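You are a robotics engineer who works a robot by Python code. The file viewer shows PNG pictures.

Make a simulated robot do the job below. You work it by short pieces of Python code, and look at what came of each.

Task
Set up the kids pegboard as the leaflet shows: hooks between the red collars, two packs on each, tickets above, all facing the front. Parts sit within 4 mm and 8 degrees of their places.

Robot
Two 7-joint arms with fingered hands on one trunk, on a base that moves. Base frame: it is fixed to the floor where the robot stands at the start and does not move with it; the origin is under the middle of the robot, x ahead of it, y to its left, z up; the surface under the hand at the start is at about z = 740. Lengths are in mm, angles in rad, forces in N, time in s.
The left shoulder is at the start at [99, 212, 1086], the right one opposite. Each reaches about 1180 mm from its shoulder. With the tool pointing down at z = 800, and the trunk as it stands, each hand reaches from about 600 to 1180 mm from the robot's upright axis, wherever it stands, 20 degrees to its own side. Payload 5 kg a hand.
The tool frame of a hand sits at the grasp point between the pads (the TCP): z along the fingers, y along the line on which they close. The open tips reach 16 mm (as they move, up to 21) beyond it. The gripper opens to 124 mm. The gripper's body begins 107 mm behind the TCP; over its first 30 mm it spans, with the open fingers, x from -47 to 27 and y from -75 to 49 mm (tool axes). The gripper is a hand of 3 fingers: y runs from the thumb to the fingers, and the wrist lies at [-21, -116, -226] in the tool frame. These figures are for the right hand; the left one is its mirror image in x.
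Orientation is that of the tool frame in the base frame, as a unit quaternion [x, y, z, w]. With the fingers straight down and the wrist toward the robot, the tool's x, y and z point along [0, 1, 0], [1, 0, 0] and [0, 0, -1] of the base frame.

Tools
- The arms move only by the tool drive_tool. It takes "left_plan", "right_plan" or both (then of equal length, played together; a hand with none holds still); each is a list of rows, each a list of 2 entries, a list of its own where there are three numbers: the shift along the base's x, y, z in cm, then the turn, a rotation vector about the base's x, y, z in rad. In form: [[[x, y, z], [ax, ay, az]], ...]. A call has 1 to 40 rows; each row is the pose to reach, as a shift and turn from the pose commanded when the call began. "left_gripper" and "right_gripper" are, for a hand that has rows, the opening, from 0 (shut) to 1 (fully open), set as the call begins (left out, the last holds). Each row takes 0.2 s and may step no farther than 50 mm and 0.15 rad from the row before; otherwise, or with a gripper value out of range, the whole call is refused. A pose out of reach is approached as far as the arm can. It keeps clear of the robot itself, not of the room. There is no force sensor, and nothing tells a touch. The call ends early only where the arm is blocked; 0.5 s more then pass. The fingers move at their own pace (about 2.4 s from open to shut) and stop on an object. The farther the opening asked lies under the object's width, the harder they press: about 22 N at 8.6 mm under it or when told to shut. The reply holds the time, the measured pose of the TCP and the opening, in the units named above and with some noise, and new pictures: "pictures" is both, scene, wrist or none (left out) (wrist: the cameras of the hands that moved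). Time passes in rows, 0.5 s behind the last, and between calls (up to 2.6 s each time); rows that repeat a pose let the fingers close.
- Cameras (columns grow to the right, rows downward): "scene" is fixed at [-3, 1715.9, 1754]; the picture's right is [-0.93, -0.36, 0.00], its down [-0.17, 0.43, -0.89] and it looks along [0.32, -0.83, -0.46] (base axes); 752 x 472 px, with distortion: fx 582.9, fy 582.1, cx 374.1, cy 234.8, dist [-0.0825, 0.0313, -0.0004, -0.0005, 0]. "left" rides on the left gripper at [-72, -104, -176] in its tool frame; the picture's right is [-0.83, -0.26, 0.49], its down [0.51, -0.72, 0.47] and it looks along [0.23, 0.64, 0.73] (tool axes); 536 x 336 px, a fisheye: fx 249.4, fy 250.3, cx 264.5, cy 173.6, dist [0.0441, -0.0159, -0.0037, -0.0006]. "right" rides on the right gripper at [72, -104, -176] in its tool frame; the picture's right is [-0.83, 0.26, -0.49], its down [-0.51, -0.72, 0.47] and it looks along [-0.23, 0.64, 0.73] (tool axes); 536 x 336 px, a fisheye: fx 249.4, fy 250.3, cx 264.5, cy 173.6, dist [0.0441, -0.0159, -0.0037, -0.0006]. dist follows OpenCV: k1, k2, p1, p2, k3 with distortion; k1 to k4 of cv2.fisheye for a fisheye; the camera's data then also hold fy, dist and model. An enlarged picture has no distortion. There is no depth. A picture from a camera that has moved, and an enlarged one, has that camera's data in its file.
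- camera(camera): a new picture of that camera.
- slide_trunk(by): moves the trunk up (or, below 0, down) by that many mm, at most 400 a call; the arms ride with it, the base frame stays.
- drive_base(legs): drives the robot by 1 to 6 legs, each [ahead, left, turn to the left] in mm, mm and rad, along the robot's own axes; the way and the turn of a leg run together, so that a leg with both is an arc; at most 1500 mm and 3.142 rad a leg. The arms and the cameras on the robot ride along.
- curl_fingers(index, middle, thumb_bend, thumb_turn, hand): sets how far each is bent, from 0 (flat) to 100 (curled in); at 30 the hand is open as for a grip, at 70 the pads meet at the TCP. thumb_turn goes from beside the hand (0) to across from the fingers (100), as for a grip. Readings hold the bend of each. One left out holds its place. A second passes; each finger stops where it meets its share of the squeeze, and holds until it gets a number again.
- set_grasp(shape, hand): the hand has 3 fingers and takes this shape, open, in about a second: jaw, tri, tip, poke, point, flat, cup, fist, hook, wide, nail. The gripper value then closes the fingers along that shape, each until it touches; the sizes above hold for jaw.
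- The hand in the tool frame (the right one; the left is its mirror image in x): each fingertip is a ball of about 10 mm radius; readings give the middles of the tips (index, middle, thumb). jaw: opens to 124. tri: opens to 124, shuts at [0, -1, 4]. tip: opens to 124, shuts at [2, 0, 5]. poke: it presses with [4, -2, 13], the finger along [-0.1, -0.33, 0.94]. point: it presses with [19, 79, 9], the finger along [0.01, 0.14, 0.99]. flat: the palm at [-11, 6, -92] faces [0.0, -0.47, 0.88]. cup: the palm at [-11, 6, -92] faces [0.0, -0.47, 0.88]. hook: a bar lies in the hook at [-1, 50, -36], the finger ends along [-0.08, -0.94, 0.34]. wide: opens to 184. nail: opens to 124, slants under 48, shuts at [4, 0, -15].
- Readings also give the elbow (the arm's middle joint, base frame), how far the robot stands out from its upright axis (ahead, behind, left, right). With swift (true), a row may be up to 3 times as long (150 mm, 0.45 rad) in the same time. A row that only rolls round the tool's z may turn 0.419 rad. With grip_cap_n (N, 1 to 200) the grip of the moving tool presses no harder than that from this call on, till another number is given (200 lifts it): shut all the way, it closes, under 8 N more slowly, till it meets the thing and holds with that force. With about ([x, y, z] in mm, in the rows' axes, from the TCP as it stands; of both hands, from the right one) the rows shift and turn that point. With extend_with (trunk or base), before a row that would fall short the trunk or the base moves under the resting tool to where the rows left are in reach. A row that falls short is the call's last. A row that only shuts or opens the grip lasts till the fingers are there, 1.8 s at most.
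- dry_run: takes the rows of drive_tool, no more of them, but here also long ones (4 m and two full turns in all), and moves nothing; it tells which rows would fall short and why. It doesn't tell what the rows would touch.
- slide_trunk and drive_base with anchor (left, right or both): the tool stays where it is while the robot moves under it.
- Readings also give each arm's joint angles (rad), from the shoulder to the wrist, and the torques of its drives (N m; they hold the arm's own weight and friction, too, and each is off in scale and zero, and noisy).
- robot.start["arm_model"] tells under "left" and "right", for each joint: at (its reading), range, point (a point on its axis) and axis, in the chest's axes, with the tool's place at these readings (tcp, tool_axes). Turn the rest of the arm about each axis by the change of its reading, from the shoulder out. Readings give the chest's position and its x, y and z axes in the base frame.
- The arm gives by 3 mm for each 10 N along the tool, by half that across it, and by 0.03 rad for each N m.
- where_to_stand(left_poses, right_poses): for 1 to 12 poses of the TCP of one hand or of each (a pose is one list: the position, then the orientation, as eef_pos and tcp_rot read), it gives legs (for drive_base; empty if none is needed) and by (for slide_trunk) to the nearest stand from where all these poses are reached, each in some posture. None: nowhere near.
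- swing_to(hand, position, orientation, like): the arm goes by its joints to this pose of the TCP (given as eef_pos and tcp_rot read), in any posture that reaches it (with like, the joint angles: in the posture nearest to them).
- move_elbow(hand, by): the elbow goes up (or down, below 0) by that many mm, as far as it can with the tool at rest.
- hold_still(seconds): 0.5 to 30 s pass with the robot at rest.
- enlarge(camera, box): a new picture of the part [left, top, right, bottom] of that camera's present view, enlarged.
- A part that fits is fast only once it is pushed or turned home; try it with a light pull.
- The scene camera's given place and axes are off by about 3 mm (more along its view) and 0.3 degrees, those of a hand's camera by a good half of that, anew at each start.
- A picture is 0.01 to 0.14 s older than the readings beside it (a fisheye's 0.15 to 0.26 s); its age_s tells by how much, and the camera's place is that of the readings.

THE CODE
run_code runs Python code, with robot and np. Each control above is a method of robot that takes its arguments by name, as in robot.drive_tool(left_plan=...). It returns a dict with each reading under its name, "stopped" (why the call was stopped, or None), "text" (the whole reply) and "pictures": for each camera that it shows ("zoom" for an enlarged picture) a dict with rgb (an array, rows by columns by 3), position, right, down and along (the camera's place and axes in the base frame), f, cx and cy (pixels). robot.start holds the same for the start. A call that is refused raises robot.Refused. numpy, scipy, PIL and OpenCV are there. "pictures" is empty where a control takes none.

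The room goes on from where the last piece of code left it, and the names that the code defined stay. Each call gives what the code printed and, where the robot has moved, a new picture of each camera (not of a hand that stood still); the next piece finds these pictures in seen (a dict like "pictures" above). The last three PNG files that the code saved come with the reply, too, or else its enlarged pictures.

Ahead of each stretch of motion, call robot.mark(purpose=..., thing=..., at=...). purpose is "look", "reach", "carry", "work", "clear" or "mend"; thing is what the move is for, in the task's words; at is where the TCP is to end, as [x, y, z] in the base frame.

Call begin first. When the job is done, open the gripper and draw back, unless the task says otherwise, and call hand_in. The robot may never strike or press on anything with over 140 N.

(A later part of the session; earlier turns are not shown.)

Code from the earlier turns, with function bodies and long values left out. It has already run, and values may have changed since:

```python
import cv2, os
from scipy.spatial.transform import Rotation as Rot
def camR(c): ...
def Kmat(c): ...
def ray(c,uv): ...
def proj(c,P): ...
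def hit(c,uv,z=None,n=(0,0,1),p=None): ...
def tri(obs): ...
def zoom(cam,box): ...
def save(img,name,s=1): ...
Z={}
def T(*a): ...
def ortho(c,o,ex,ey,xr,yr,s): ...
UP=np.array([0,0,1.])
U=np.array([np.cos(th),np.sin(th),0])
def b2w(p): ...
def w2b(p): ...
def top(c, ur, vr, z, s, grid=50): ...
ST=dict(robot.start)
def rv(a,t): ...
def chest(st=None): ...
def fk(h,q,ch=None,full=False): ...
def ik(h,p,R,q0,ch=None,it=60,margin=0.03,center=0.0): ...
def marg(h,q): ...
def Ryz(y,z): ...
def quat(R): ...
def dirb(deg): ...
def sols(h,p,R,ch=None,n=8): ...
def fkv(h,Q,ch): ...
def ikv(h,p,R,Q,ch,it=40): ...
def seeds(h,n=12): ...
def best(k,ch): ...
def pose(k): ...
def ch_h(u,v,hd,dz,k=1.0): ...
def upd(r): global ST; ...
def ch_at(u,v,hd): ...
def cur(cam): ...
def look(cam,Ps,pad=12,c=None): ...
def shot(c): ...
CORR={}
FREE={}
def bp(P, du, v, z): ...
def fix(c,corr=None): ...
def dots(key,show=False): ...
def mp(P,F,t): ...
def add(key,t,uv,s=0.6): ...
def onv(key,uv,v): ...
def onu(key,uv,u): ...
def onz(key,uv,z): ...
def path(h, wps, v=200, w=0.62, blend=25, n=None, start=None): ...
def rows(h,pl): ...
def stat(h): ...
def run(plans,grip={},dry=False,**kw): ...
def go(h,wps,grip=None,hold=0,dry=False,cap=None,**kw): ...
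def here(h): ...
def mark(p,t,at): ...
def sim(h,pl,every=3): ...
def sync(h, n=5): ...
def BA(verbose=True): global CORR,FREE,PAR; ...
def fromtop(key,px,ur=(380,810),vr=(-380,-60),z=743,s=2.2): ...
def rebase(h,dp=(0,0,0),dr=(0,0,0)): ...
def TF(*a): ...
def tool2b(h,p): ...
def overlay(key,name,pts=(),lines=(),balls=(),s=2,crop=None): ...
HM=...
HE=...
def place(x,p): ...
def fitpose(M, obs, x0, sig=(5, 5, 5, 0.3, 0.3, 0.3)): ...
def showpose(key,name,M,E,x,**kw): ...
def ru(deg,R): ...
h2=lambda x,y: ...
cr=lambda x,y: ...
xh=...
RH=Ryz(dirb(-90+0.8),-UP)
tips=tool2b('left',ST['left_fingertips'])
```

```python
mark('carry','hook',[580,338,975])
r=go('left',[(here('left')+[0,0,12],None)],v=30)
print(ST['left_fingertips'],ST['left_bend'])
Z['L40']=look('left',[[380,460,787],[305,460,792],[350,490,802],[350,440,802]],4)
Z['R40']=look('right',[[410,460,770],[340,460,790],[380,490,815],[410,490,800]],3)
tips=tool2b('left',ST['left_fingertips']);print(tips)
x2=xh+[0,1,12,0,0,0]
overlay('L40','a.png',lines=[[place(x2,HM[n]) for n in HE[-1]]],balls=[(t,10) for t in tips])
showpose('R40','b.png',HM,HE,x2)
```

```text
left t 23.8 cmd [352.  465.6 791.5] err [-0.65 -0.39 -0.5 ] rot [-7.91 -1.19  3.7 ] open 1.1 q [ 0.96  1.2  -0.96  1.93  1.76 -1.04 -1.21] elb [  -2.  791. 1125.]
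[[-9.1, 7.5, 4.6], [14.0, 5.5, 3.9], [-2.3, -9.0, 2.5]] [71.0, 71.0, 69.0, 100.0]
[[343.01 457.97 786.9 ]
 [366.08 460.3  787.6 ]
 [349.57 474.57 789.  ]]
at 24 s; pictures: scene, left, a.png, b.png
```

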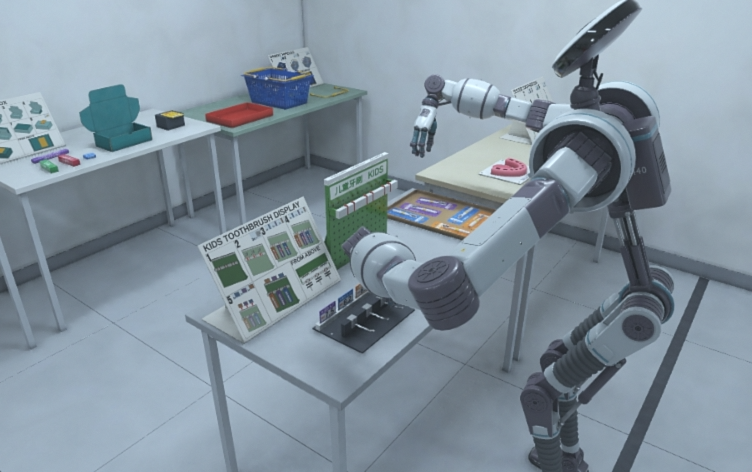

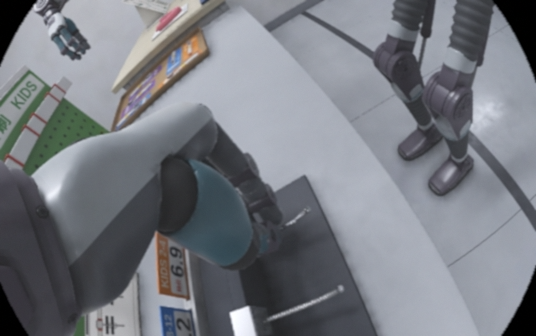

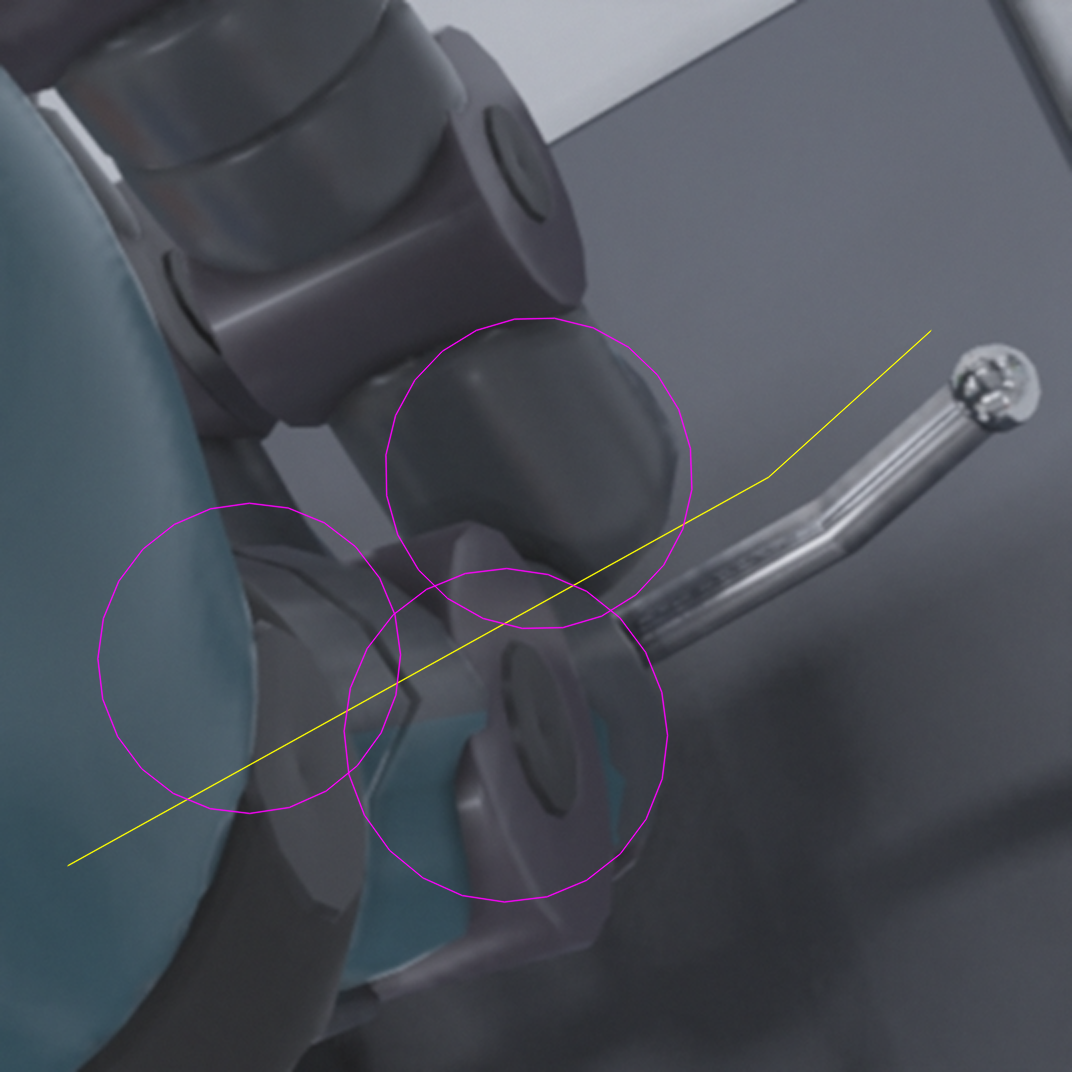

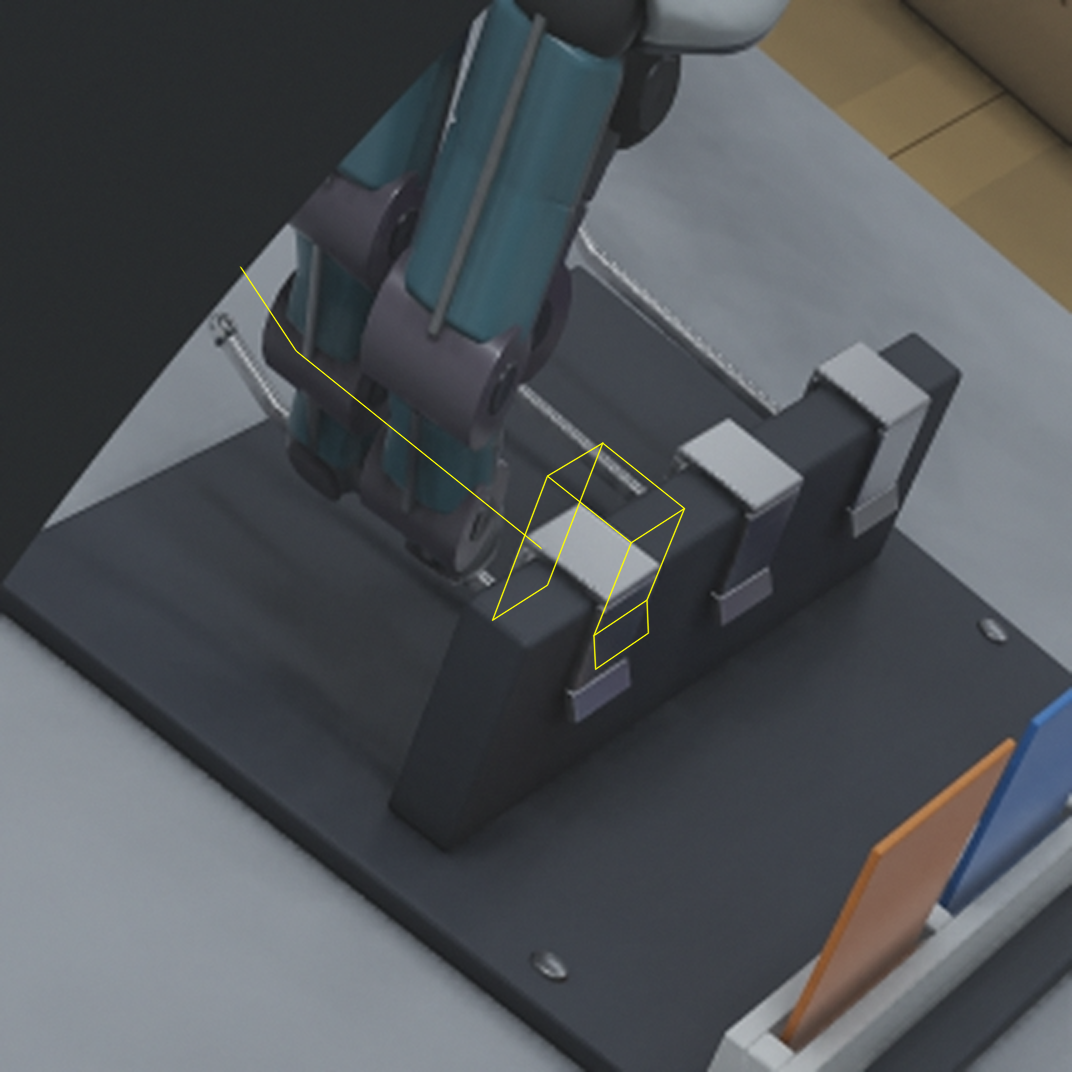

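```python
def Rtilt(t,yaw=0.45):
    t=np.radians(t);u=dirb(yaw);return Ryz(np.cos(t)*u+np.sin(t)*UP,np.sin(t)*u-np.cos(t)*UP)
for t in (15,25):
    for p in ([368,463,790],[368,603,790],[598,335,1020],[598,135,985]):
        q,e=ik('left',b2w(p),Rtilt(t),np.array([1.2,1.2,-0.9,2.1,1.2,-1,0.5]),center=0.1);pts=fk('left',q,full=True)[2]
        print(t,p,q,'e%.1f m%.2f'%(e,marg('left',q)),np.round(w2b(pts[3])),np.round(w2b(pts[5])))
pl=path('left',[([352,465,812],ru(0,RH)),([368,463,835],Rtilt(18))],v=120,w=0.65,blend=10)
sim('left',pl);r=run({'left':pl},dry=True)
Z['S41']=look('scene',[[690,-150,990],[690,-280,990],[690,-212,1130]],6)
```

```text
15 [368, 463, 790] [ 0.6   1.28 -0.94  2.3  -0.1  -0.89  1.41] e0.0 m0.21 [ -75.  799. 1127.] [198. 483. 978.]
15 [368, 603, 790] [ 0.63  1.52 -1.    2.15 -0.19 -0.56  1.65] e0.0 m0.37 [-100.  823. 1238.] [198. 623. 978.]
15 [598, 335, 1020] [ 1.36  0.83 -1.01  2.1   0.49 -1.34  1.02] e0.0 m0.42 [ 175.  703. 1103.] [ 428.  355. 1208.]
15 [598, 135, 985] [ 1.4   0.45 -1.18  1.99  0.28 -1.55  1.17] e0.0 m0.46 [ 278.  556. 1057.] [ 428.  155. 1173.]
25 [368, 463, 790] [ 0.43  1.26 -0.86  2.29 -0.45 -0.86  1.6 ] e0.0 m0.22 [-100.  794. 1113.] [168. 483. 945.]
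25 [368, 603, 790] [ 0.53  1.52 -1.    2.13 -0.66 -0.63  2.04] e0.0 m0.38 [-104.  823. 1232.] [168. 623. 945.]
25 [598, 335, 1020] [ 1.23  0.84 -0.95  2.16  0.26 -1.26  1.06] e0.0 m0.36 [ 147.  705. 1071.] [ 398.  355. 1175.]
25 [598, 135, 985] [ 1.27  0.44 -1.13  2.04  0.02 -1.5   1.14] e0.0 m0.47 [ 247.  550. 1010.] [ 398.  155. 1140.]
0 [352. 465. 800.] [ 0.97  1.21 -0.96  1.94  1.76 -1.05 -1.19] e0 m0.57 [  -4.  792. 1130.] [ 371.  582. 1026.]
3 [355. 465. 816.] [ 0.9   1.31 -0.94  2.04  1.7  -0.79 -0.95] e0 m0.47 [ -37.  807. 1161.] [ 328.  590. 1036.]
6 [359. 464. 822.] [ 0.82  1.4  -0.96  2.15  1.35 -0.47 -0.39] e0 m0.36 [ -65.  816. 1191.] [ 275.  582. 1031.]
9 [363. 464. 827.] [ 0.59  1.41 -0.8   2.26  0.49 -0.45  0.63] e0 m0.26 [ -87.  816. 1190.] [ 228.  552. 1024.]
12 [366. 463. 833.] [ 0.37  1.32 -0.62  2.35  0.03 -0.75  1.19] e0 m0.17 [-104.  805. 1147.] [ 196.  507. 1017.]
14 [368. 463. 835.] [ 0.33  1.26 -0.59  2.38 -0.06 -0.91  1.3 ] e0 m0.14 [-110.  795. 1116.] [ 188.  483. 1014.]
15 rows: every row is in reach
left fingertips at the last pose, as now bent (base frame): [[488.0, 330.0, 834.0], [494.0, 354.0, 833.0], [475.0, 342.0, 831.0]]
at 24 s; pictures: scene, 153_zoom.png
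```

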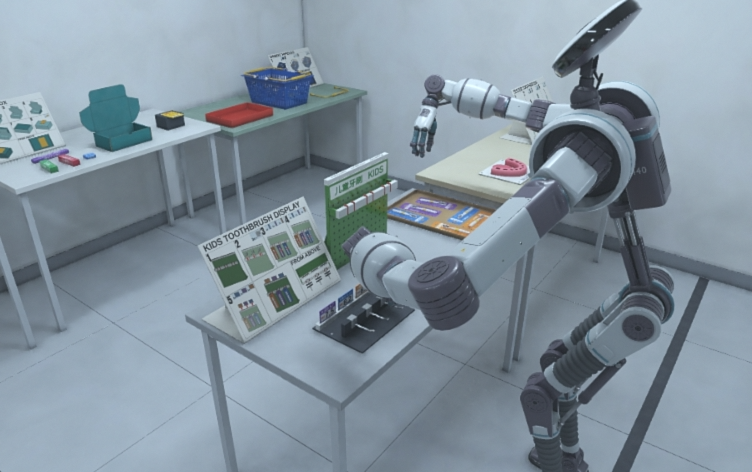

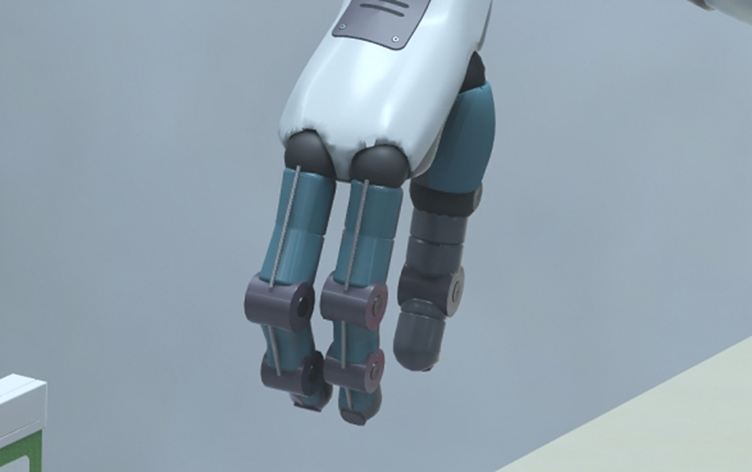

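```python
mark('reach','hook',[370,463,790])
pl=path('left',[([352,465,812],ru(0,RH)),([372,463,828],Rtilt(18))],v=120,w=0.62,blend=10)
r=run({'left':pl},{'left':0.56},grip_cap_n=12)
print(ST['left_fingertips'],ST['left_bend'])
Z['R42']=look('right',[[420,463,780],[320,463,800],[400,463,930],[300,463,930]],3)
Z['L42']=look('left',[[410,445,792],[410,485,792],[305,465,780],[430,460,840]],8)
Z['S42']=look('scene',[[420,463,780],[320,463,800],[400,463,930],[300,463,930]],3)
```

```text
left t 27.5 cmd [372. 463. 828.] err [-0.45  0.83 -0.1 ] rot [ 3.   -2.32 -3.04] open 70.0 q [ 0.3   1.22 -0.55  2.36 -0.06 -0.9   1.25] elb [-117.  787. 1100.]
[[-8.6, 43.6, 5.2], [15.2, 45.5, 5.0], [0.1, -45.4, 4.5]] [48.0, 47.0, 47.0, 100.0]
at 27 s; pictures: scene, left, 157_zoom.png, 159_zoom.png, 161_zoom.png
```

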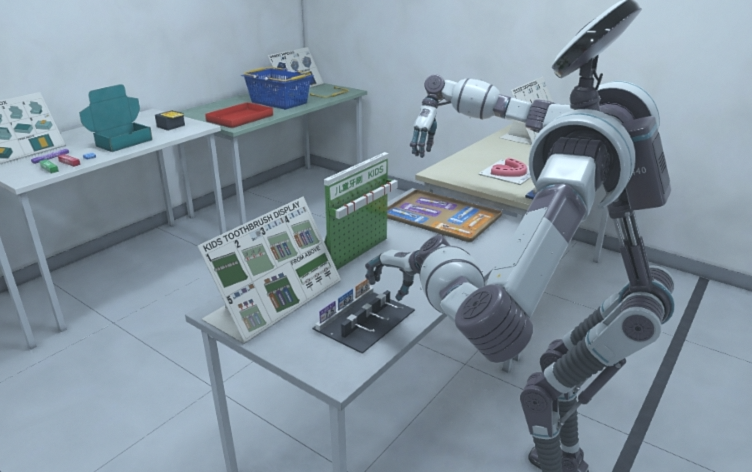

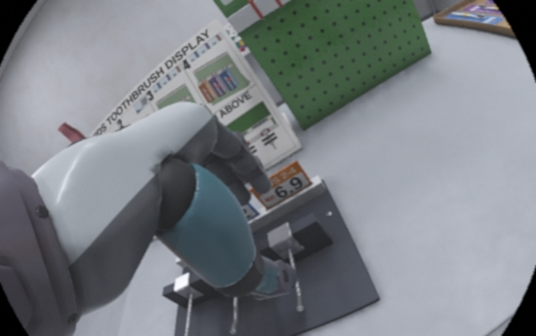

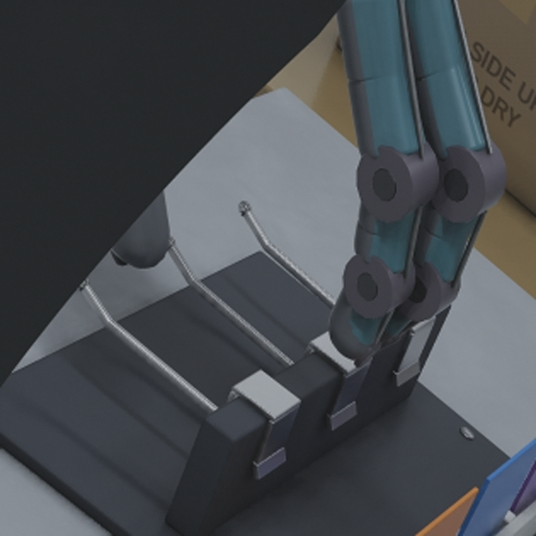

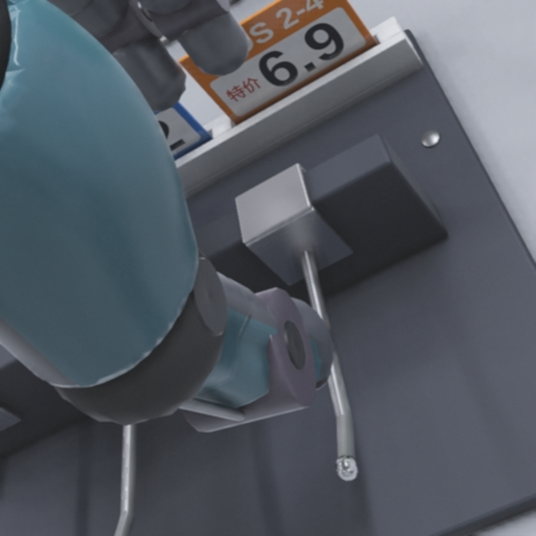

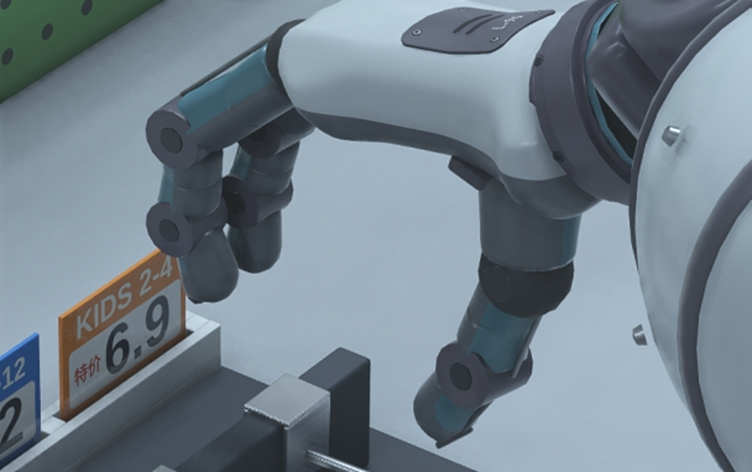

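```python
tips=tool2b('left',ST['left_fingertips']);print(tips)
print('middle PIP L',onv('S42',(170,141),496),'DIP L',onv('S42',(168,232),491))
print('middle PIP R',onv('R42',(455,185),470),'DIP R',onv('R42',(416,293),468))
print('index PIP',onv('R42',(384,185),442),'DIP',onv('R42',(366,287),443))
c=fix(Z['R42']);im=ortho(c,b2w([0,454,0]),U,-UP,(380,470),(-920,-810),8).copy()
for u in range(380,470,10): cv2.line(im,((u-380)*8,0),((u-380)*8,880),(255,255,0),1)
save(im,'a.png')
c=fix(Z['S42']);im=ortho(c,b2w([0,478,0]),-U,-UP,(-470,-280),(-940,-790),5.5).copy()
for u in range(280,470,10): cv2.line(im,(int((470-u)*5.5),0),(int((470-u)*5.5),880),(255,255,0),1)
save(im,'b.png')
```

```text
[[415.14 454.74 836.53]
 [416.7  478.55 837.3 ]
 [330.21 462.77 809.69]]
middle PIP L [419.52 496.   896.95] DIP L [424.5 491.  857.8]
middle PIP R [424.2 470.  891.2] DIP R [427.49 468.   855.73]
index PIP [410.11 442.   886.59] DIP [417.5  443.   856.46]
at 27 s; pictures: a.png, b.png
```

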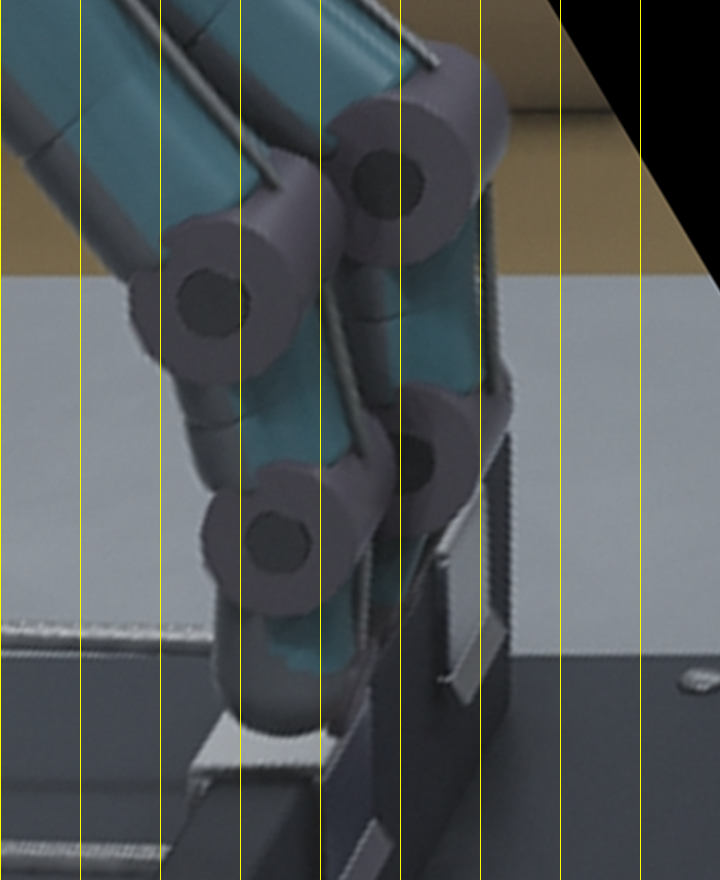

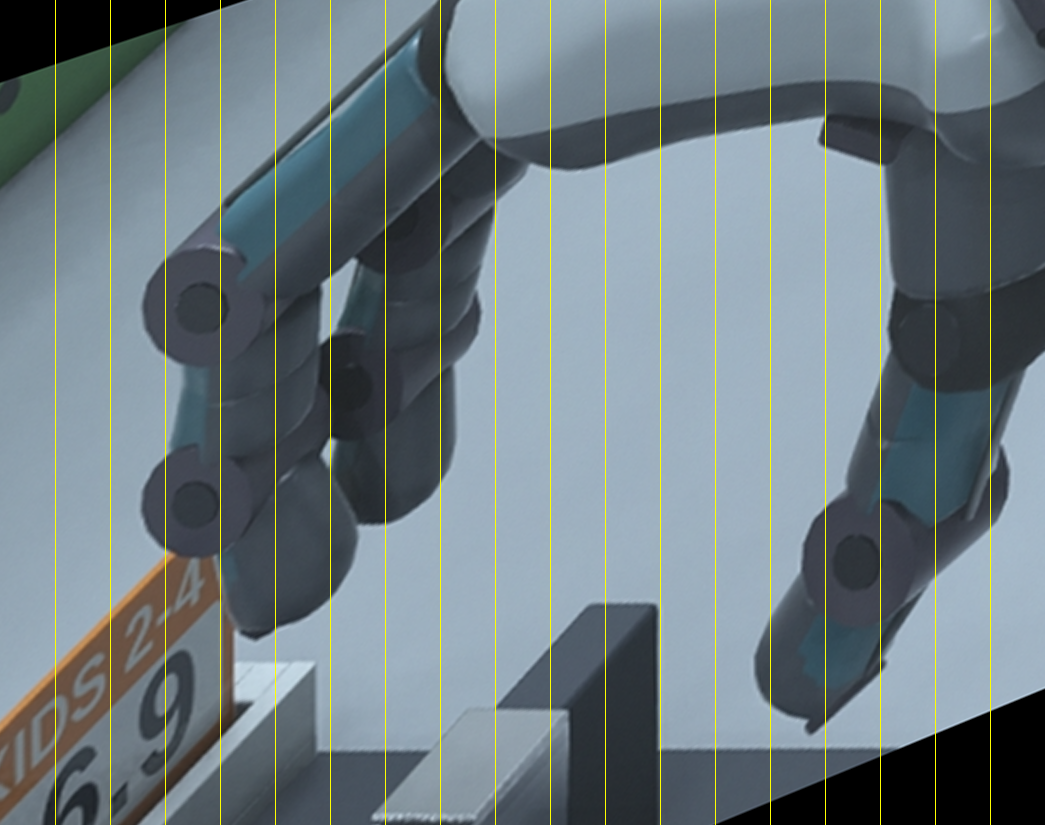

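```python
r=upd(robot.curl_fingers(hand='left',thumb_bend=82));print(ST['left_fingertips'],ST['left_bend'],ST['left_opening'],r['stopped'])
print(tool2b('left',ST['left_fingertips']))
Z['S43']=look('scene',[[420,463,780],[320,463,800],[400,463,930],[300,463,930]],3)
c=fix(Z['S43']);im=ortho(c,b2w([0,463,0]),-U,-UP,(-470,-280),(-940,-770),5.5).copy()
for u in range(280,470,10): cv2.line(im,(int((470-u)*5.5),0),(int((470-u)*5.5),980),(255,255,0),1)
save(im,'b.png')
```

```text
[[-8.6, 43.6, 5.2], [15.2, 45.5, 5.0], [-5.6, -0.4, -2.7]] [48.0, 47.0, 79.0, 100.0] 30.7 None
[[415.14 454.74 836.53]
 [416.7  478.55 837.3 ]
 [370.83 457.39 830.44]]
at 29 s; pictures: scene, left, b.png
```

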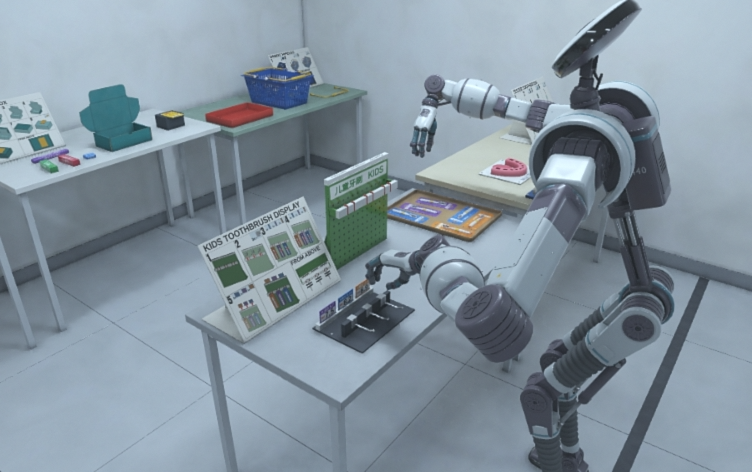

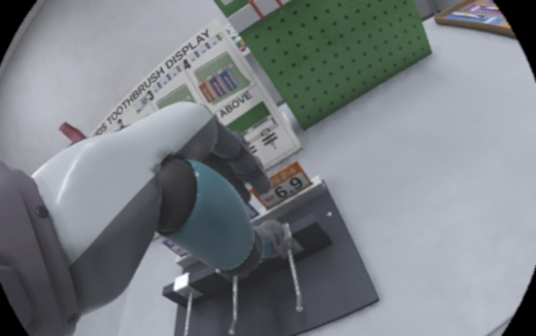

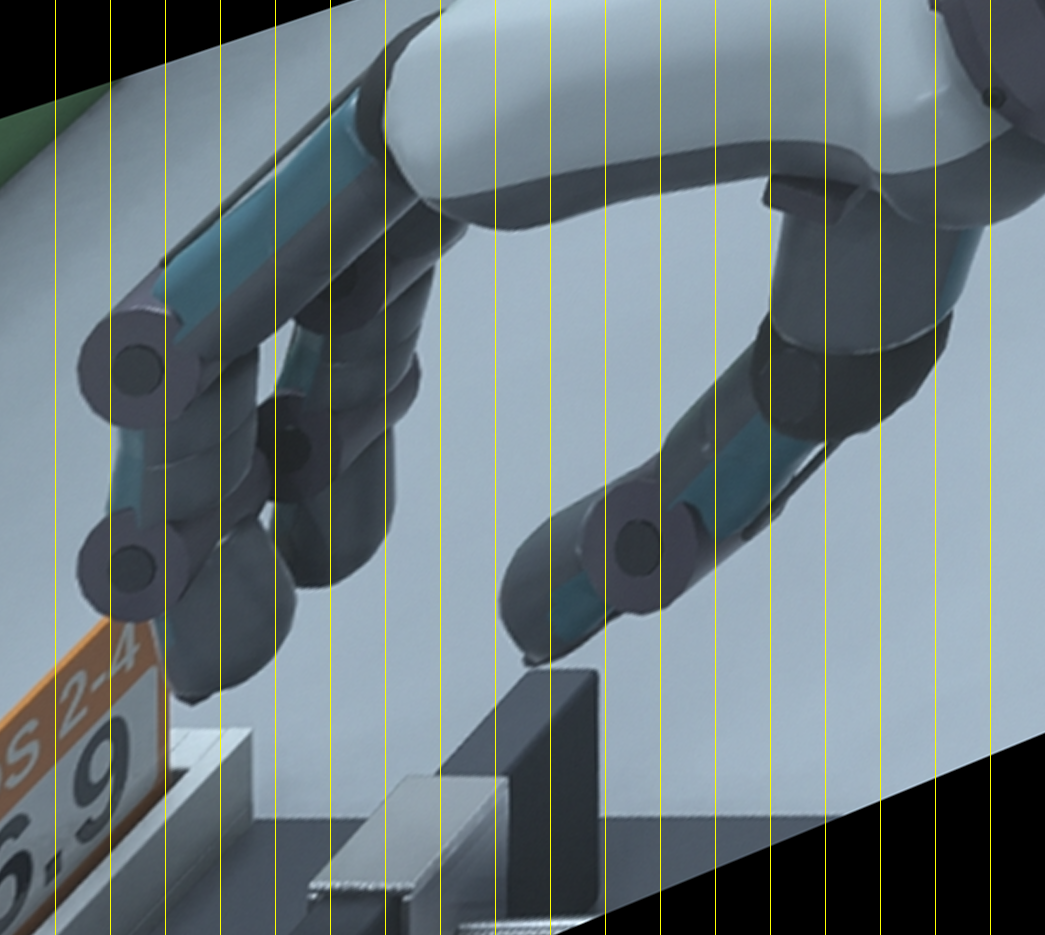

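```python
r=upd(robot.curl_fingers(hand='left',middle=100,index=46,thumb_bend=83));print(ST['left_fingertips'],ST['left_bend'],ST['left_opening'],r['stopped'])
print(tool2b('left',ST['left_fingertips']))
def side(key,name,v,ur,zr,s=5.5,flip=True):
    c=fix(Z[key])
    im=(ortho(c,b2w([0,v,0]),-U,-UP,(-ur[1],-ur[0]),(-zr[1],-zr[0]),s) if flip else ortho(c,b2w([0,v,0]),U,-UP,ur,(-zr[1],-zr[0]),s)).copy()
    for u in range(int(np.ceil(ur[0]/10))*10,int(ur[1]),10):
        x=int(((ur[1]-u) if flip else (u-ur[0]))*s);cv2.line(im,(x,0),(x,14),(255,255,0),1);cv2.putText(im,str(u),(x-13,26),0,0.42,(255,255,0),1)
        for z in range(int(np.ceil(zr[0]/10))*10,int(zr[1]),10): cv2.circle(im,(x,int((zr[1]-z)*s)),1,(255,255,0),-1)
    for z in range(int(np.ceil(zr[0]/10))*10,int(zr[1]),10): cv2.putText(im,str(z),(2,int((zr[1]-z)*s)+4),0,0.42,(255,255,0),1)
    save(im,name)
Z['S44']=look('scene',[[420,463,780],[320,463,800],[400,463,930],[300,463,930]],3)
side('S44','b.png',470,(280,470),(770,940))
```

```text
[[-8.7, 46.1, 4.5], [14.9, 17.4, -1.5], [-9.0, 17.2, -10.5]] [46.0, 69.0, 83.0, 100.0] 17.1 None
[[417.3  454.66 837.97]
 [387.97 478.03 834.8 ]
 [385.18 454.1  843.3 ]]
at 30 s; pictures: scene, left, b.png
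```

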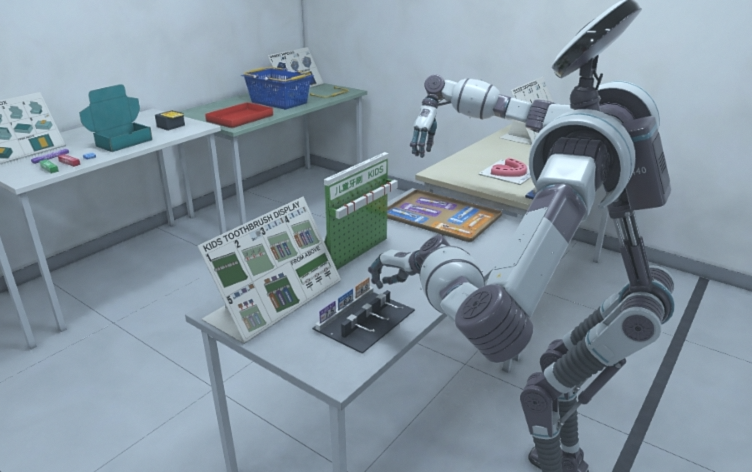

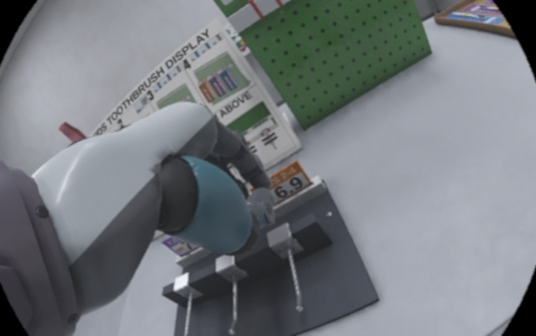

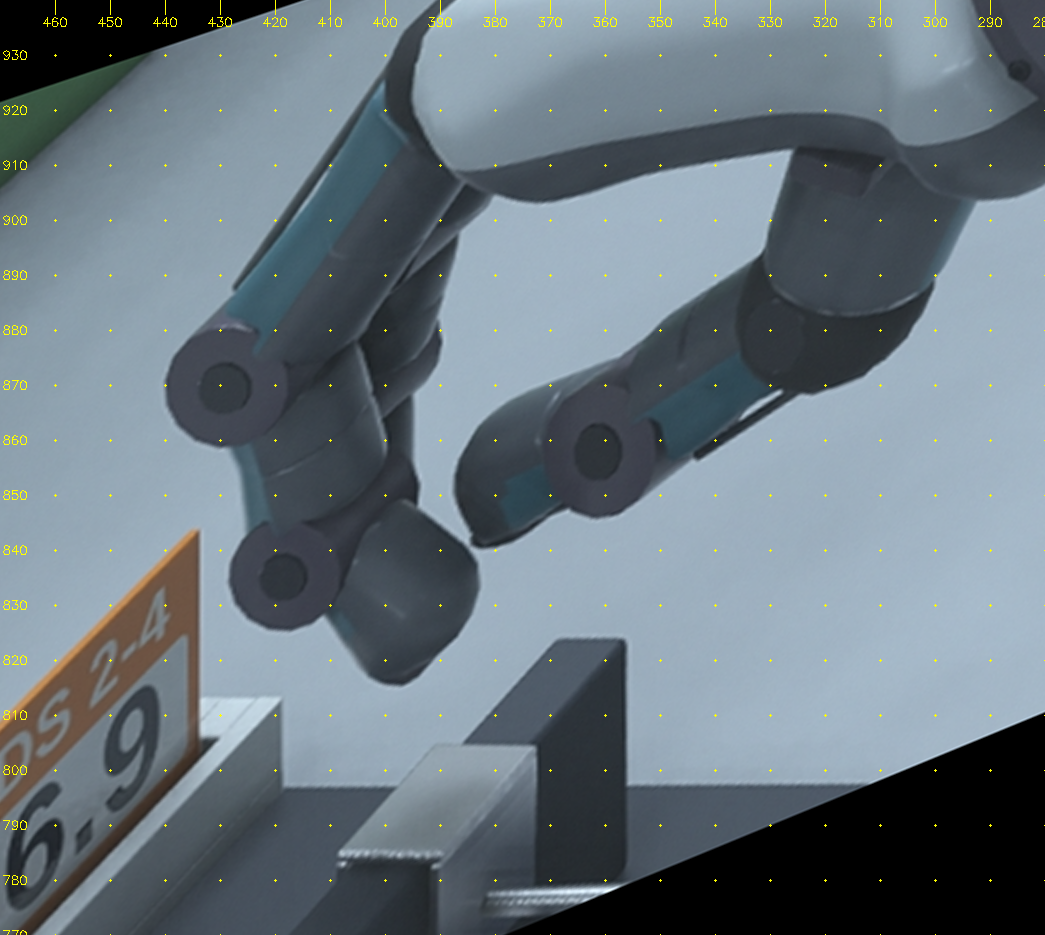

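```python
r=upd(robot.curl_fingers(hand='left',middle=100,index=43,thumb_bend=79));print(ST['time'],ST['left_fingertips'],ST['left_bend'],ST['left_opening'],r['stopped'])
r=upd(robot.hold_still(seconds=0.8));print(ST['time'],ST['left_fingertips'],ST['left_bend'],ST['left_opening'],r['stopped'])
print(tool2b('left',ST['left_fingertips']));stat('left')
Z['S45']=look('scene',[[420,463,780],[320,463,800],[400,463,930],[300,463,930]],3)
side('S45','b.png',470,(280,470),(770,940))
Z['R45']=look('right',[[420,463,780],[340,463,800],[400,463,900]],3)
Z['L45']=look('left',[[410,445,792],[410,485,792],[305,465,780],[430,460,840]],8)
save(Z['R45']['rgb'],'a.png',1.7);save(Z['L45']['rgb'],'c.png',1.7)
```

```text
31.4 [[-8.7, 50.7, 5.0], [13.1, -7.7, -19.6], [-8.1, 10.2, -5.6]] [43.0, 79.0, 79.0, 100.0] 27.9 None
32.2 [[-8.7, 50.7, 5.0], [13.7, -18.8, -30.9], [-7.7, 8.6, -4.4]] [43.0, 85.0, 79.0, 100.0] 27.9 None
[[421.83 454.69 838.91]
 [344.46 476.48 851.58]
 [378.88 455.35 834.84]]
left t 32.2 cmd [372. 463. 828.] err [-0.64  0.77  0.  ] rot [-0.2  -2.79 -0.71] open 27.9 q [ 0.3   1.22 -0.55  2.36 -0.06 -0.9   1.25] elb [-117.  788. 1100.]
at 32 s; pictures: scene, left, b.png, a.png, c.png
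```

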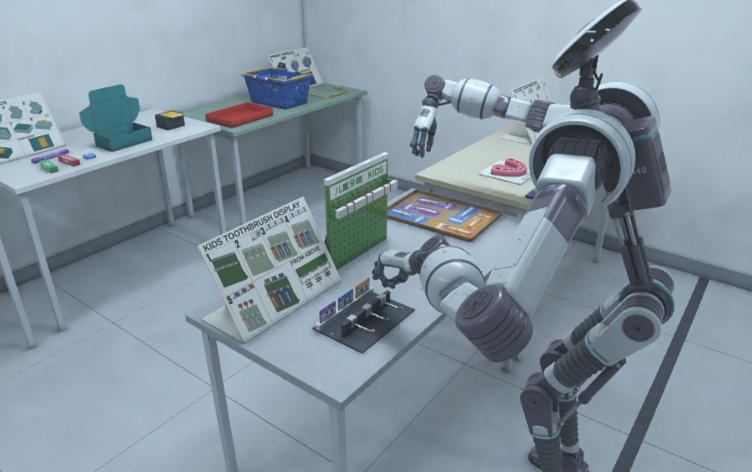

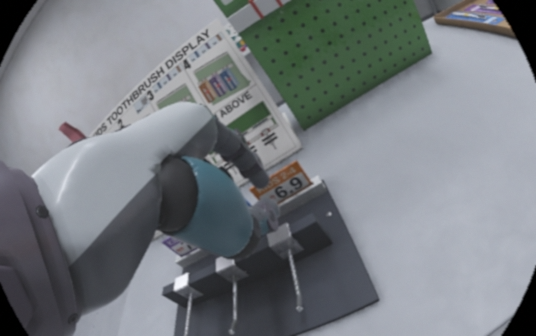

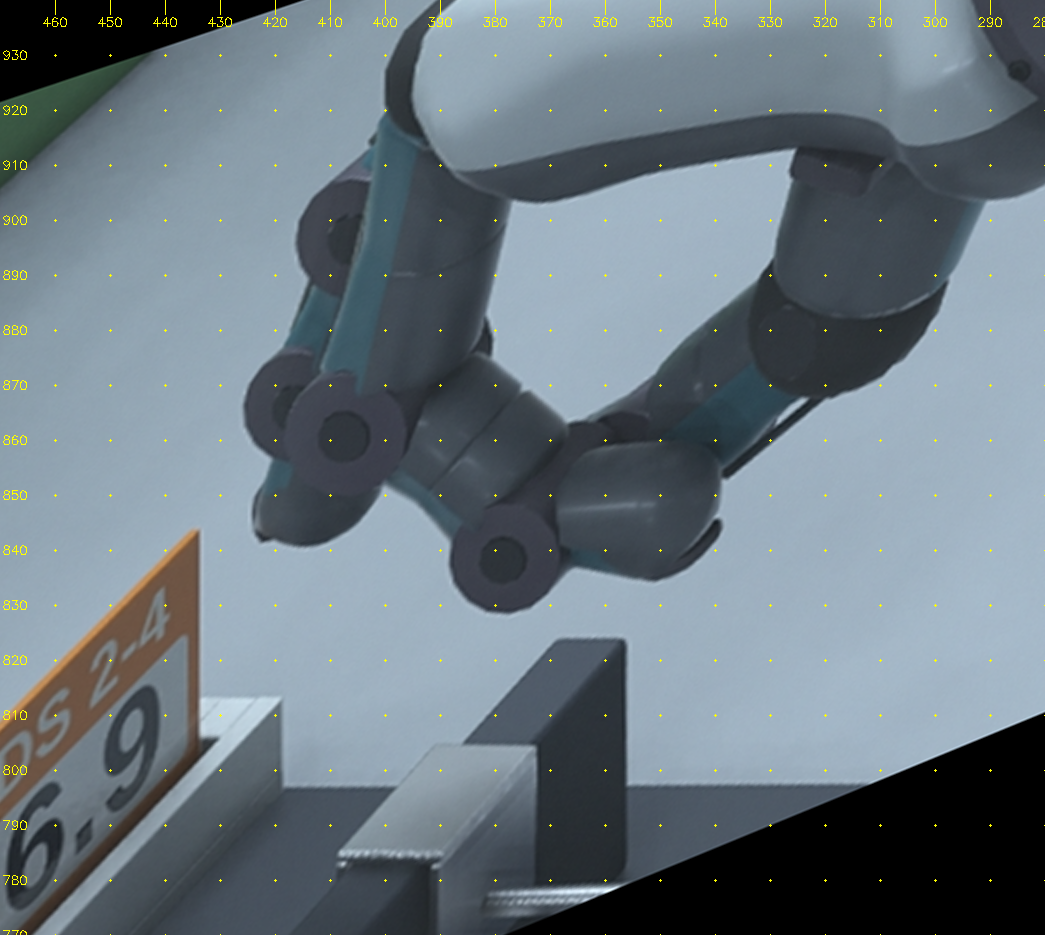

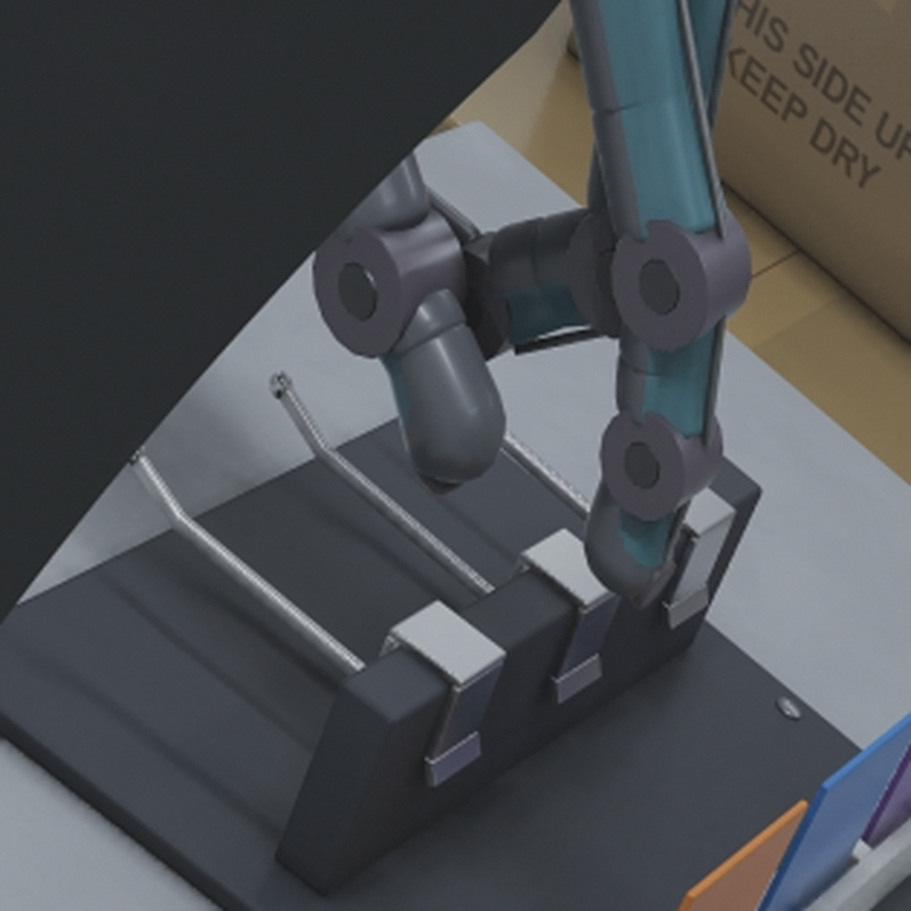

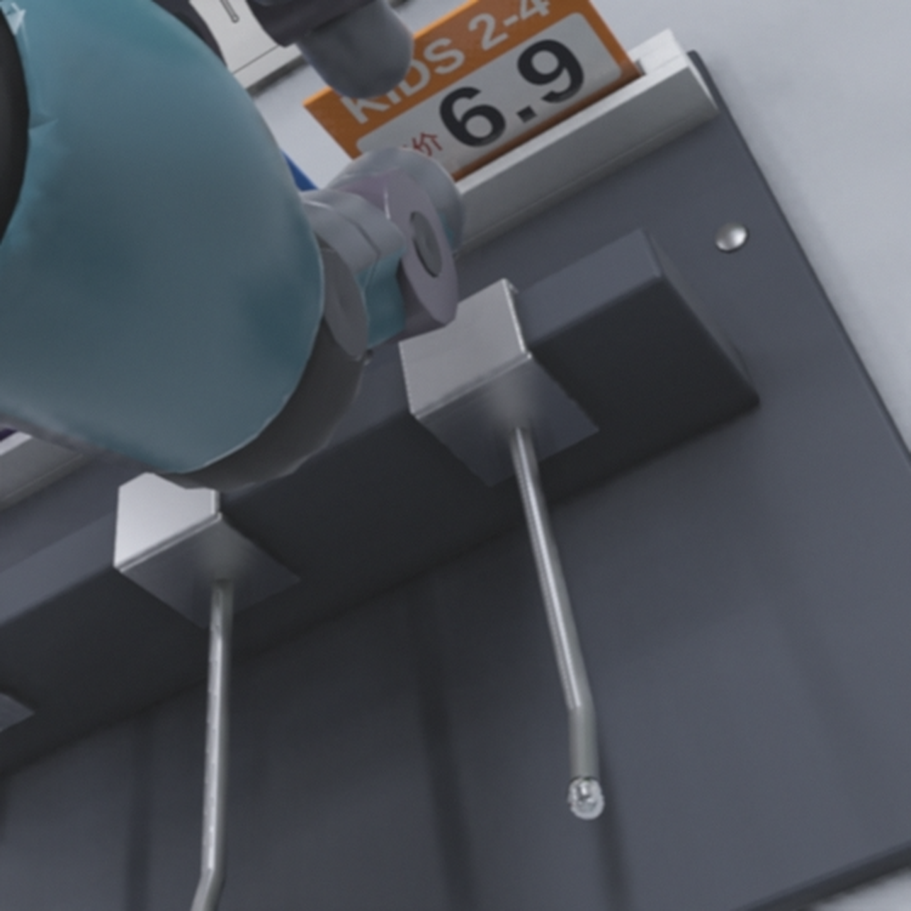

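```python
f17=lambda x,y:((x+.5)/1.7-.5,(y+.5)/1.7-.5)
for n,uv in [('hB2',(220,512)),('hB3',(115,567)),('hB0',(119,487)),('rootB',(221,583)),('bendB',(211,872))]: add('L45',('f',n),f17(*uv),0.5)
for n,uv in [('hB0',(610,592)),('hB1',(583,606)),('hB2',(521,558)),('hB3',(563,528))][1:]: add('R45',('f',n),f17(*uv),0.7)
add('R45',('f','bendC'),f17(322,446),0.6);add('S20',('f','bendC'),(235,365),0.5);add('R45',('f','tipC'),f17(280,385),0.5);add('S20',('f','tipC'),(264,369),0.4)
BA(False)
for k in ['hB0','hB1','hB2','hB3','rootB','bendB','tipB','tipC','hC0','hC1','hC2','hC3']: print(k,FREE[k])
print({k:np.r_[v[:3]*1000,v[3:]] for k,v in CORR.items() if k in('left','right','scene',shot(Z['L45']),shot(Z['R45']))})
xh=fitpose(HM,[('L45',n,f17(*uv)) for n,uv in [('tfr',(530,355)),('tfl',(413,418)),('tbr',(507,280)),('tbl',(399,343)),('root',(521,428)),('bend',(580,708)),('tip',(586,798)),('fbr',(598,428)),('fbl',(490,486))]]+[('R45',n,f17(*uv)) for n,uv in [('tfr',(391,631)),('tbr',(463,684)),('tbl',(505,654)),('tfl',(436,601)),('bend',(178,518))]],[384,466,774,0,0,0],sig=(3,10,1.5,.05,.05,.05))
print({k:place(xh,HM[k]) for k in ['root','bend','tip','tfr','tbr']})
# fingertips as the cameras see them
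def tipsnow(h):
    return w2b(np.array(ST[h+'_eef_pos'])+np.array(ST[h+'_fingertips'])@Rot.from_quat(ST[h+'_tcp_rot']).as_matrix().T)
overlay('L45','a.png',balls=[(t,8.8) for t in tipsnow('left')]);overlay('R45','b.png',balls=[(t,8.8) for t in tipsnow('left')]);overlay('S45','c.png',balls=[(t,8.8) for t in tipsnow('left')],s=1.5 and 2)
```

```text
hB0 [401.32 548.53 792.67]
hB1 [401.83 524.19 792.45]
hB2 [383.47 524.08 791.65]
hB3 [383.04 548.97 792.15]
rootB [382.91 536.69 773.69]
bendB [328.71 536.62 775.76]
tipB [314.17 535.73 780.8 ]
tipC [326.98 586.73 763.13]
hC0 [400.68 618.68 792.5 ]
hC1 [400.83 594.3  792.12]
hC2 [382.45 594.08 791.45]
hC3 [382.07 618.79 791.69]
{'scene': array([ 1.45,  0.35,  0.61,  1.4 , -2.61,  0.71]), 'left': array([-0.81,  0.53, -1.53, -1.  , -0.02,  2.25]), 'right': array([ 0.67, -2.19,  1.86,  1.13, -1.77,  2.73]), 'left318.4_310.8_964.2': array([-0.08, -0.46, -0.07,  0.06, -0.01,  0.09]), 'right511.5_-486.9_1175.5': array([ 0.95, -1.69, -1.75, -0.1 , -0.12,  0.21])}
pos [385.06 467.44 773.23] rot deg [-1.86 -0.38  0.99] sd [0.47 0.35 0.59] [1.02 0.86 0.48] res [2.16 1.16 1.29 0.67 1.48 0.31 1.57 0.29 0.18 2.02 2.51 2.52 2.27 2.85]
{'root': array([385.06, 467.44, 773.23]), 'bend': array([330.57, 466.51, 773.39]), 'tip': array([316.23, 466.46, 779.3 ]), 'tfr': array([385.15, 455.72, 791.12]), 'tbr': array([403.55, 456.04, 791.24])}
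at 32 s; pictures: a.png, b.png, c.png
```

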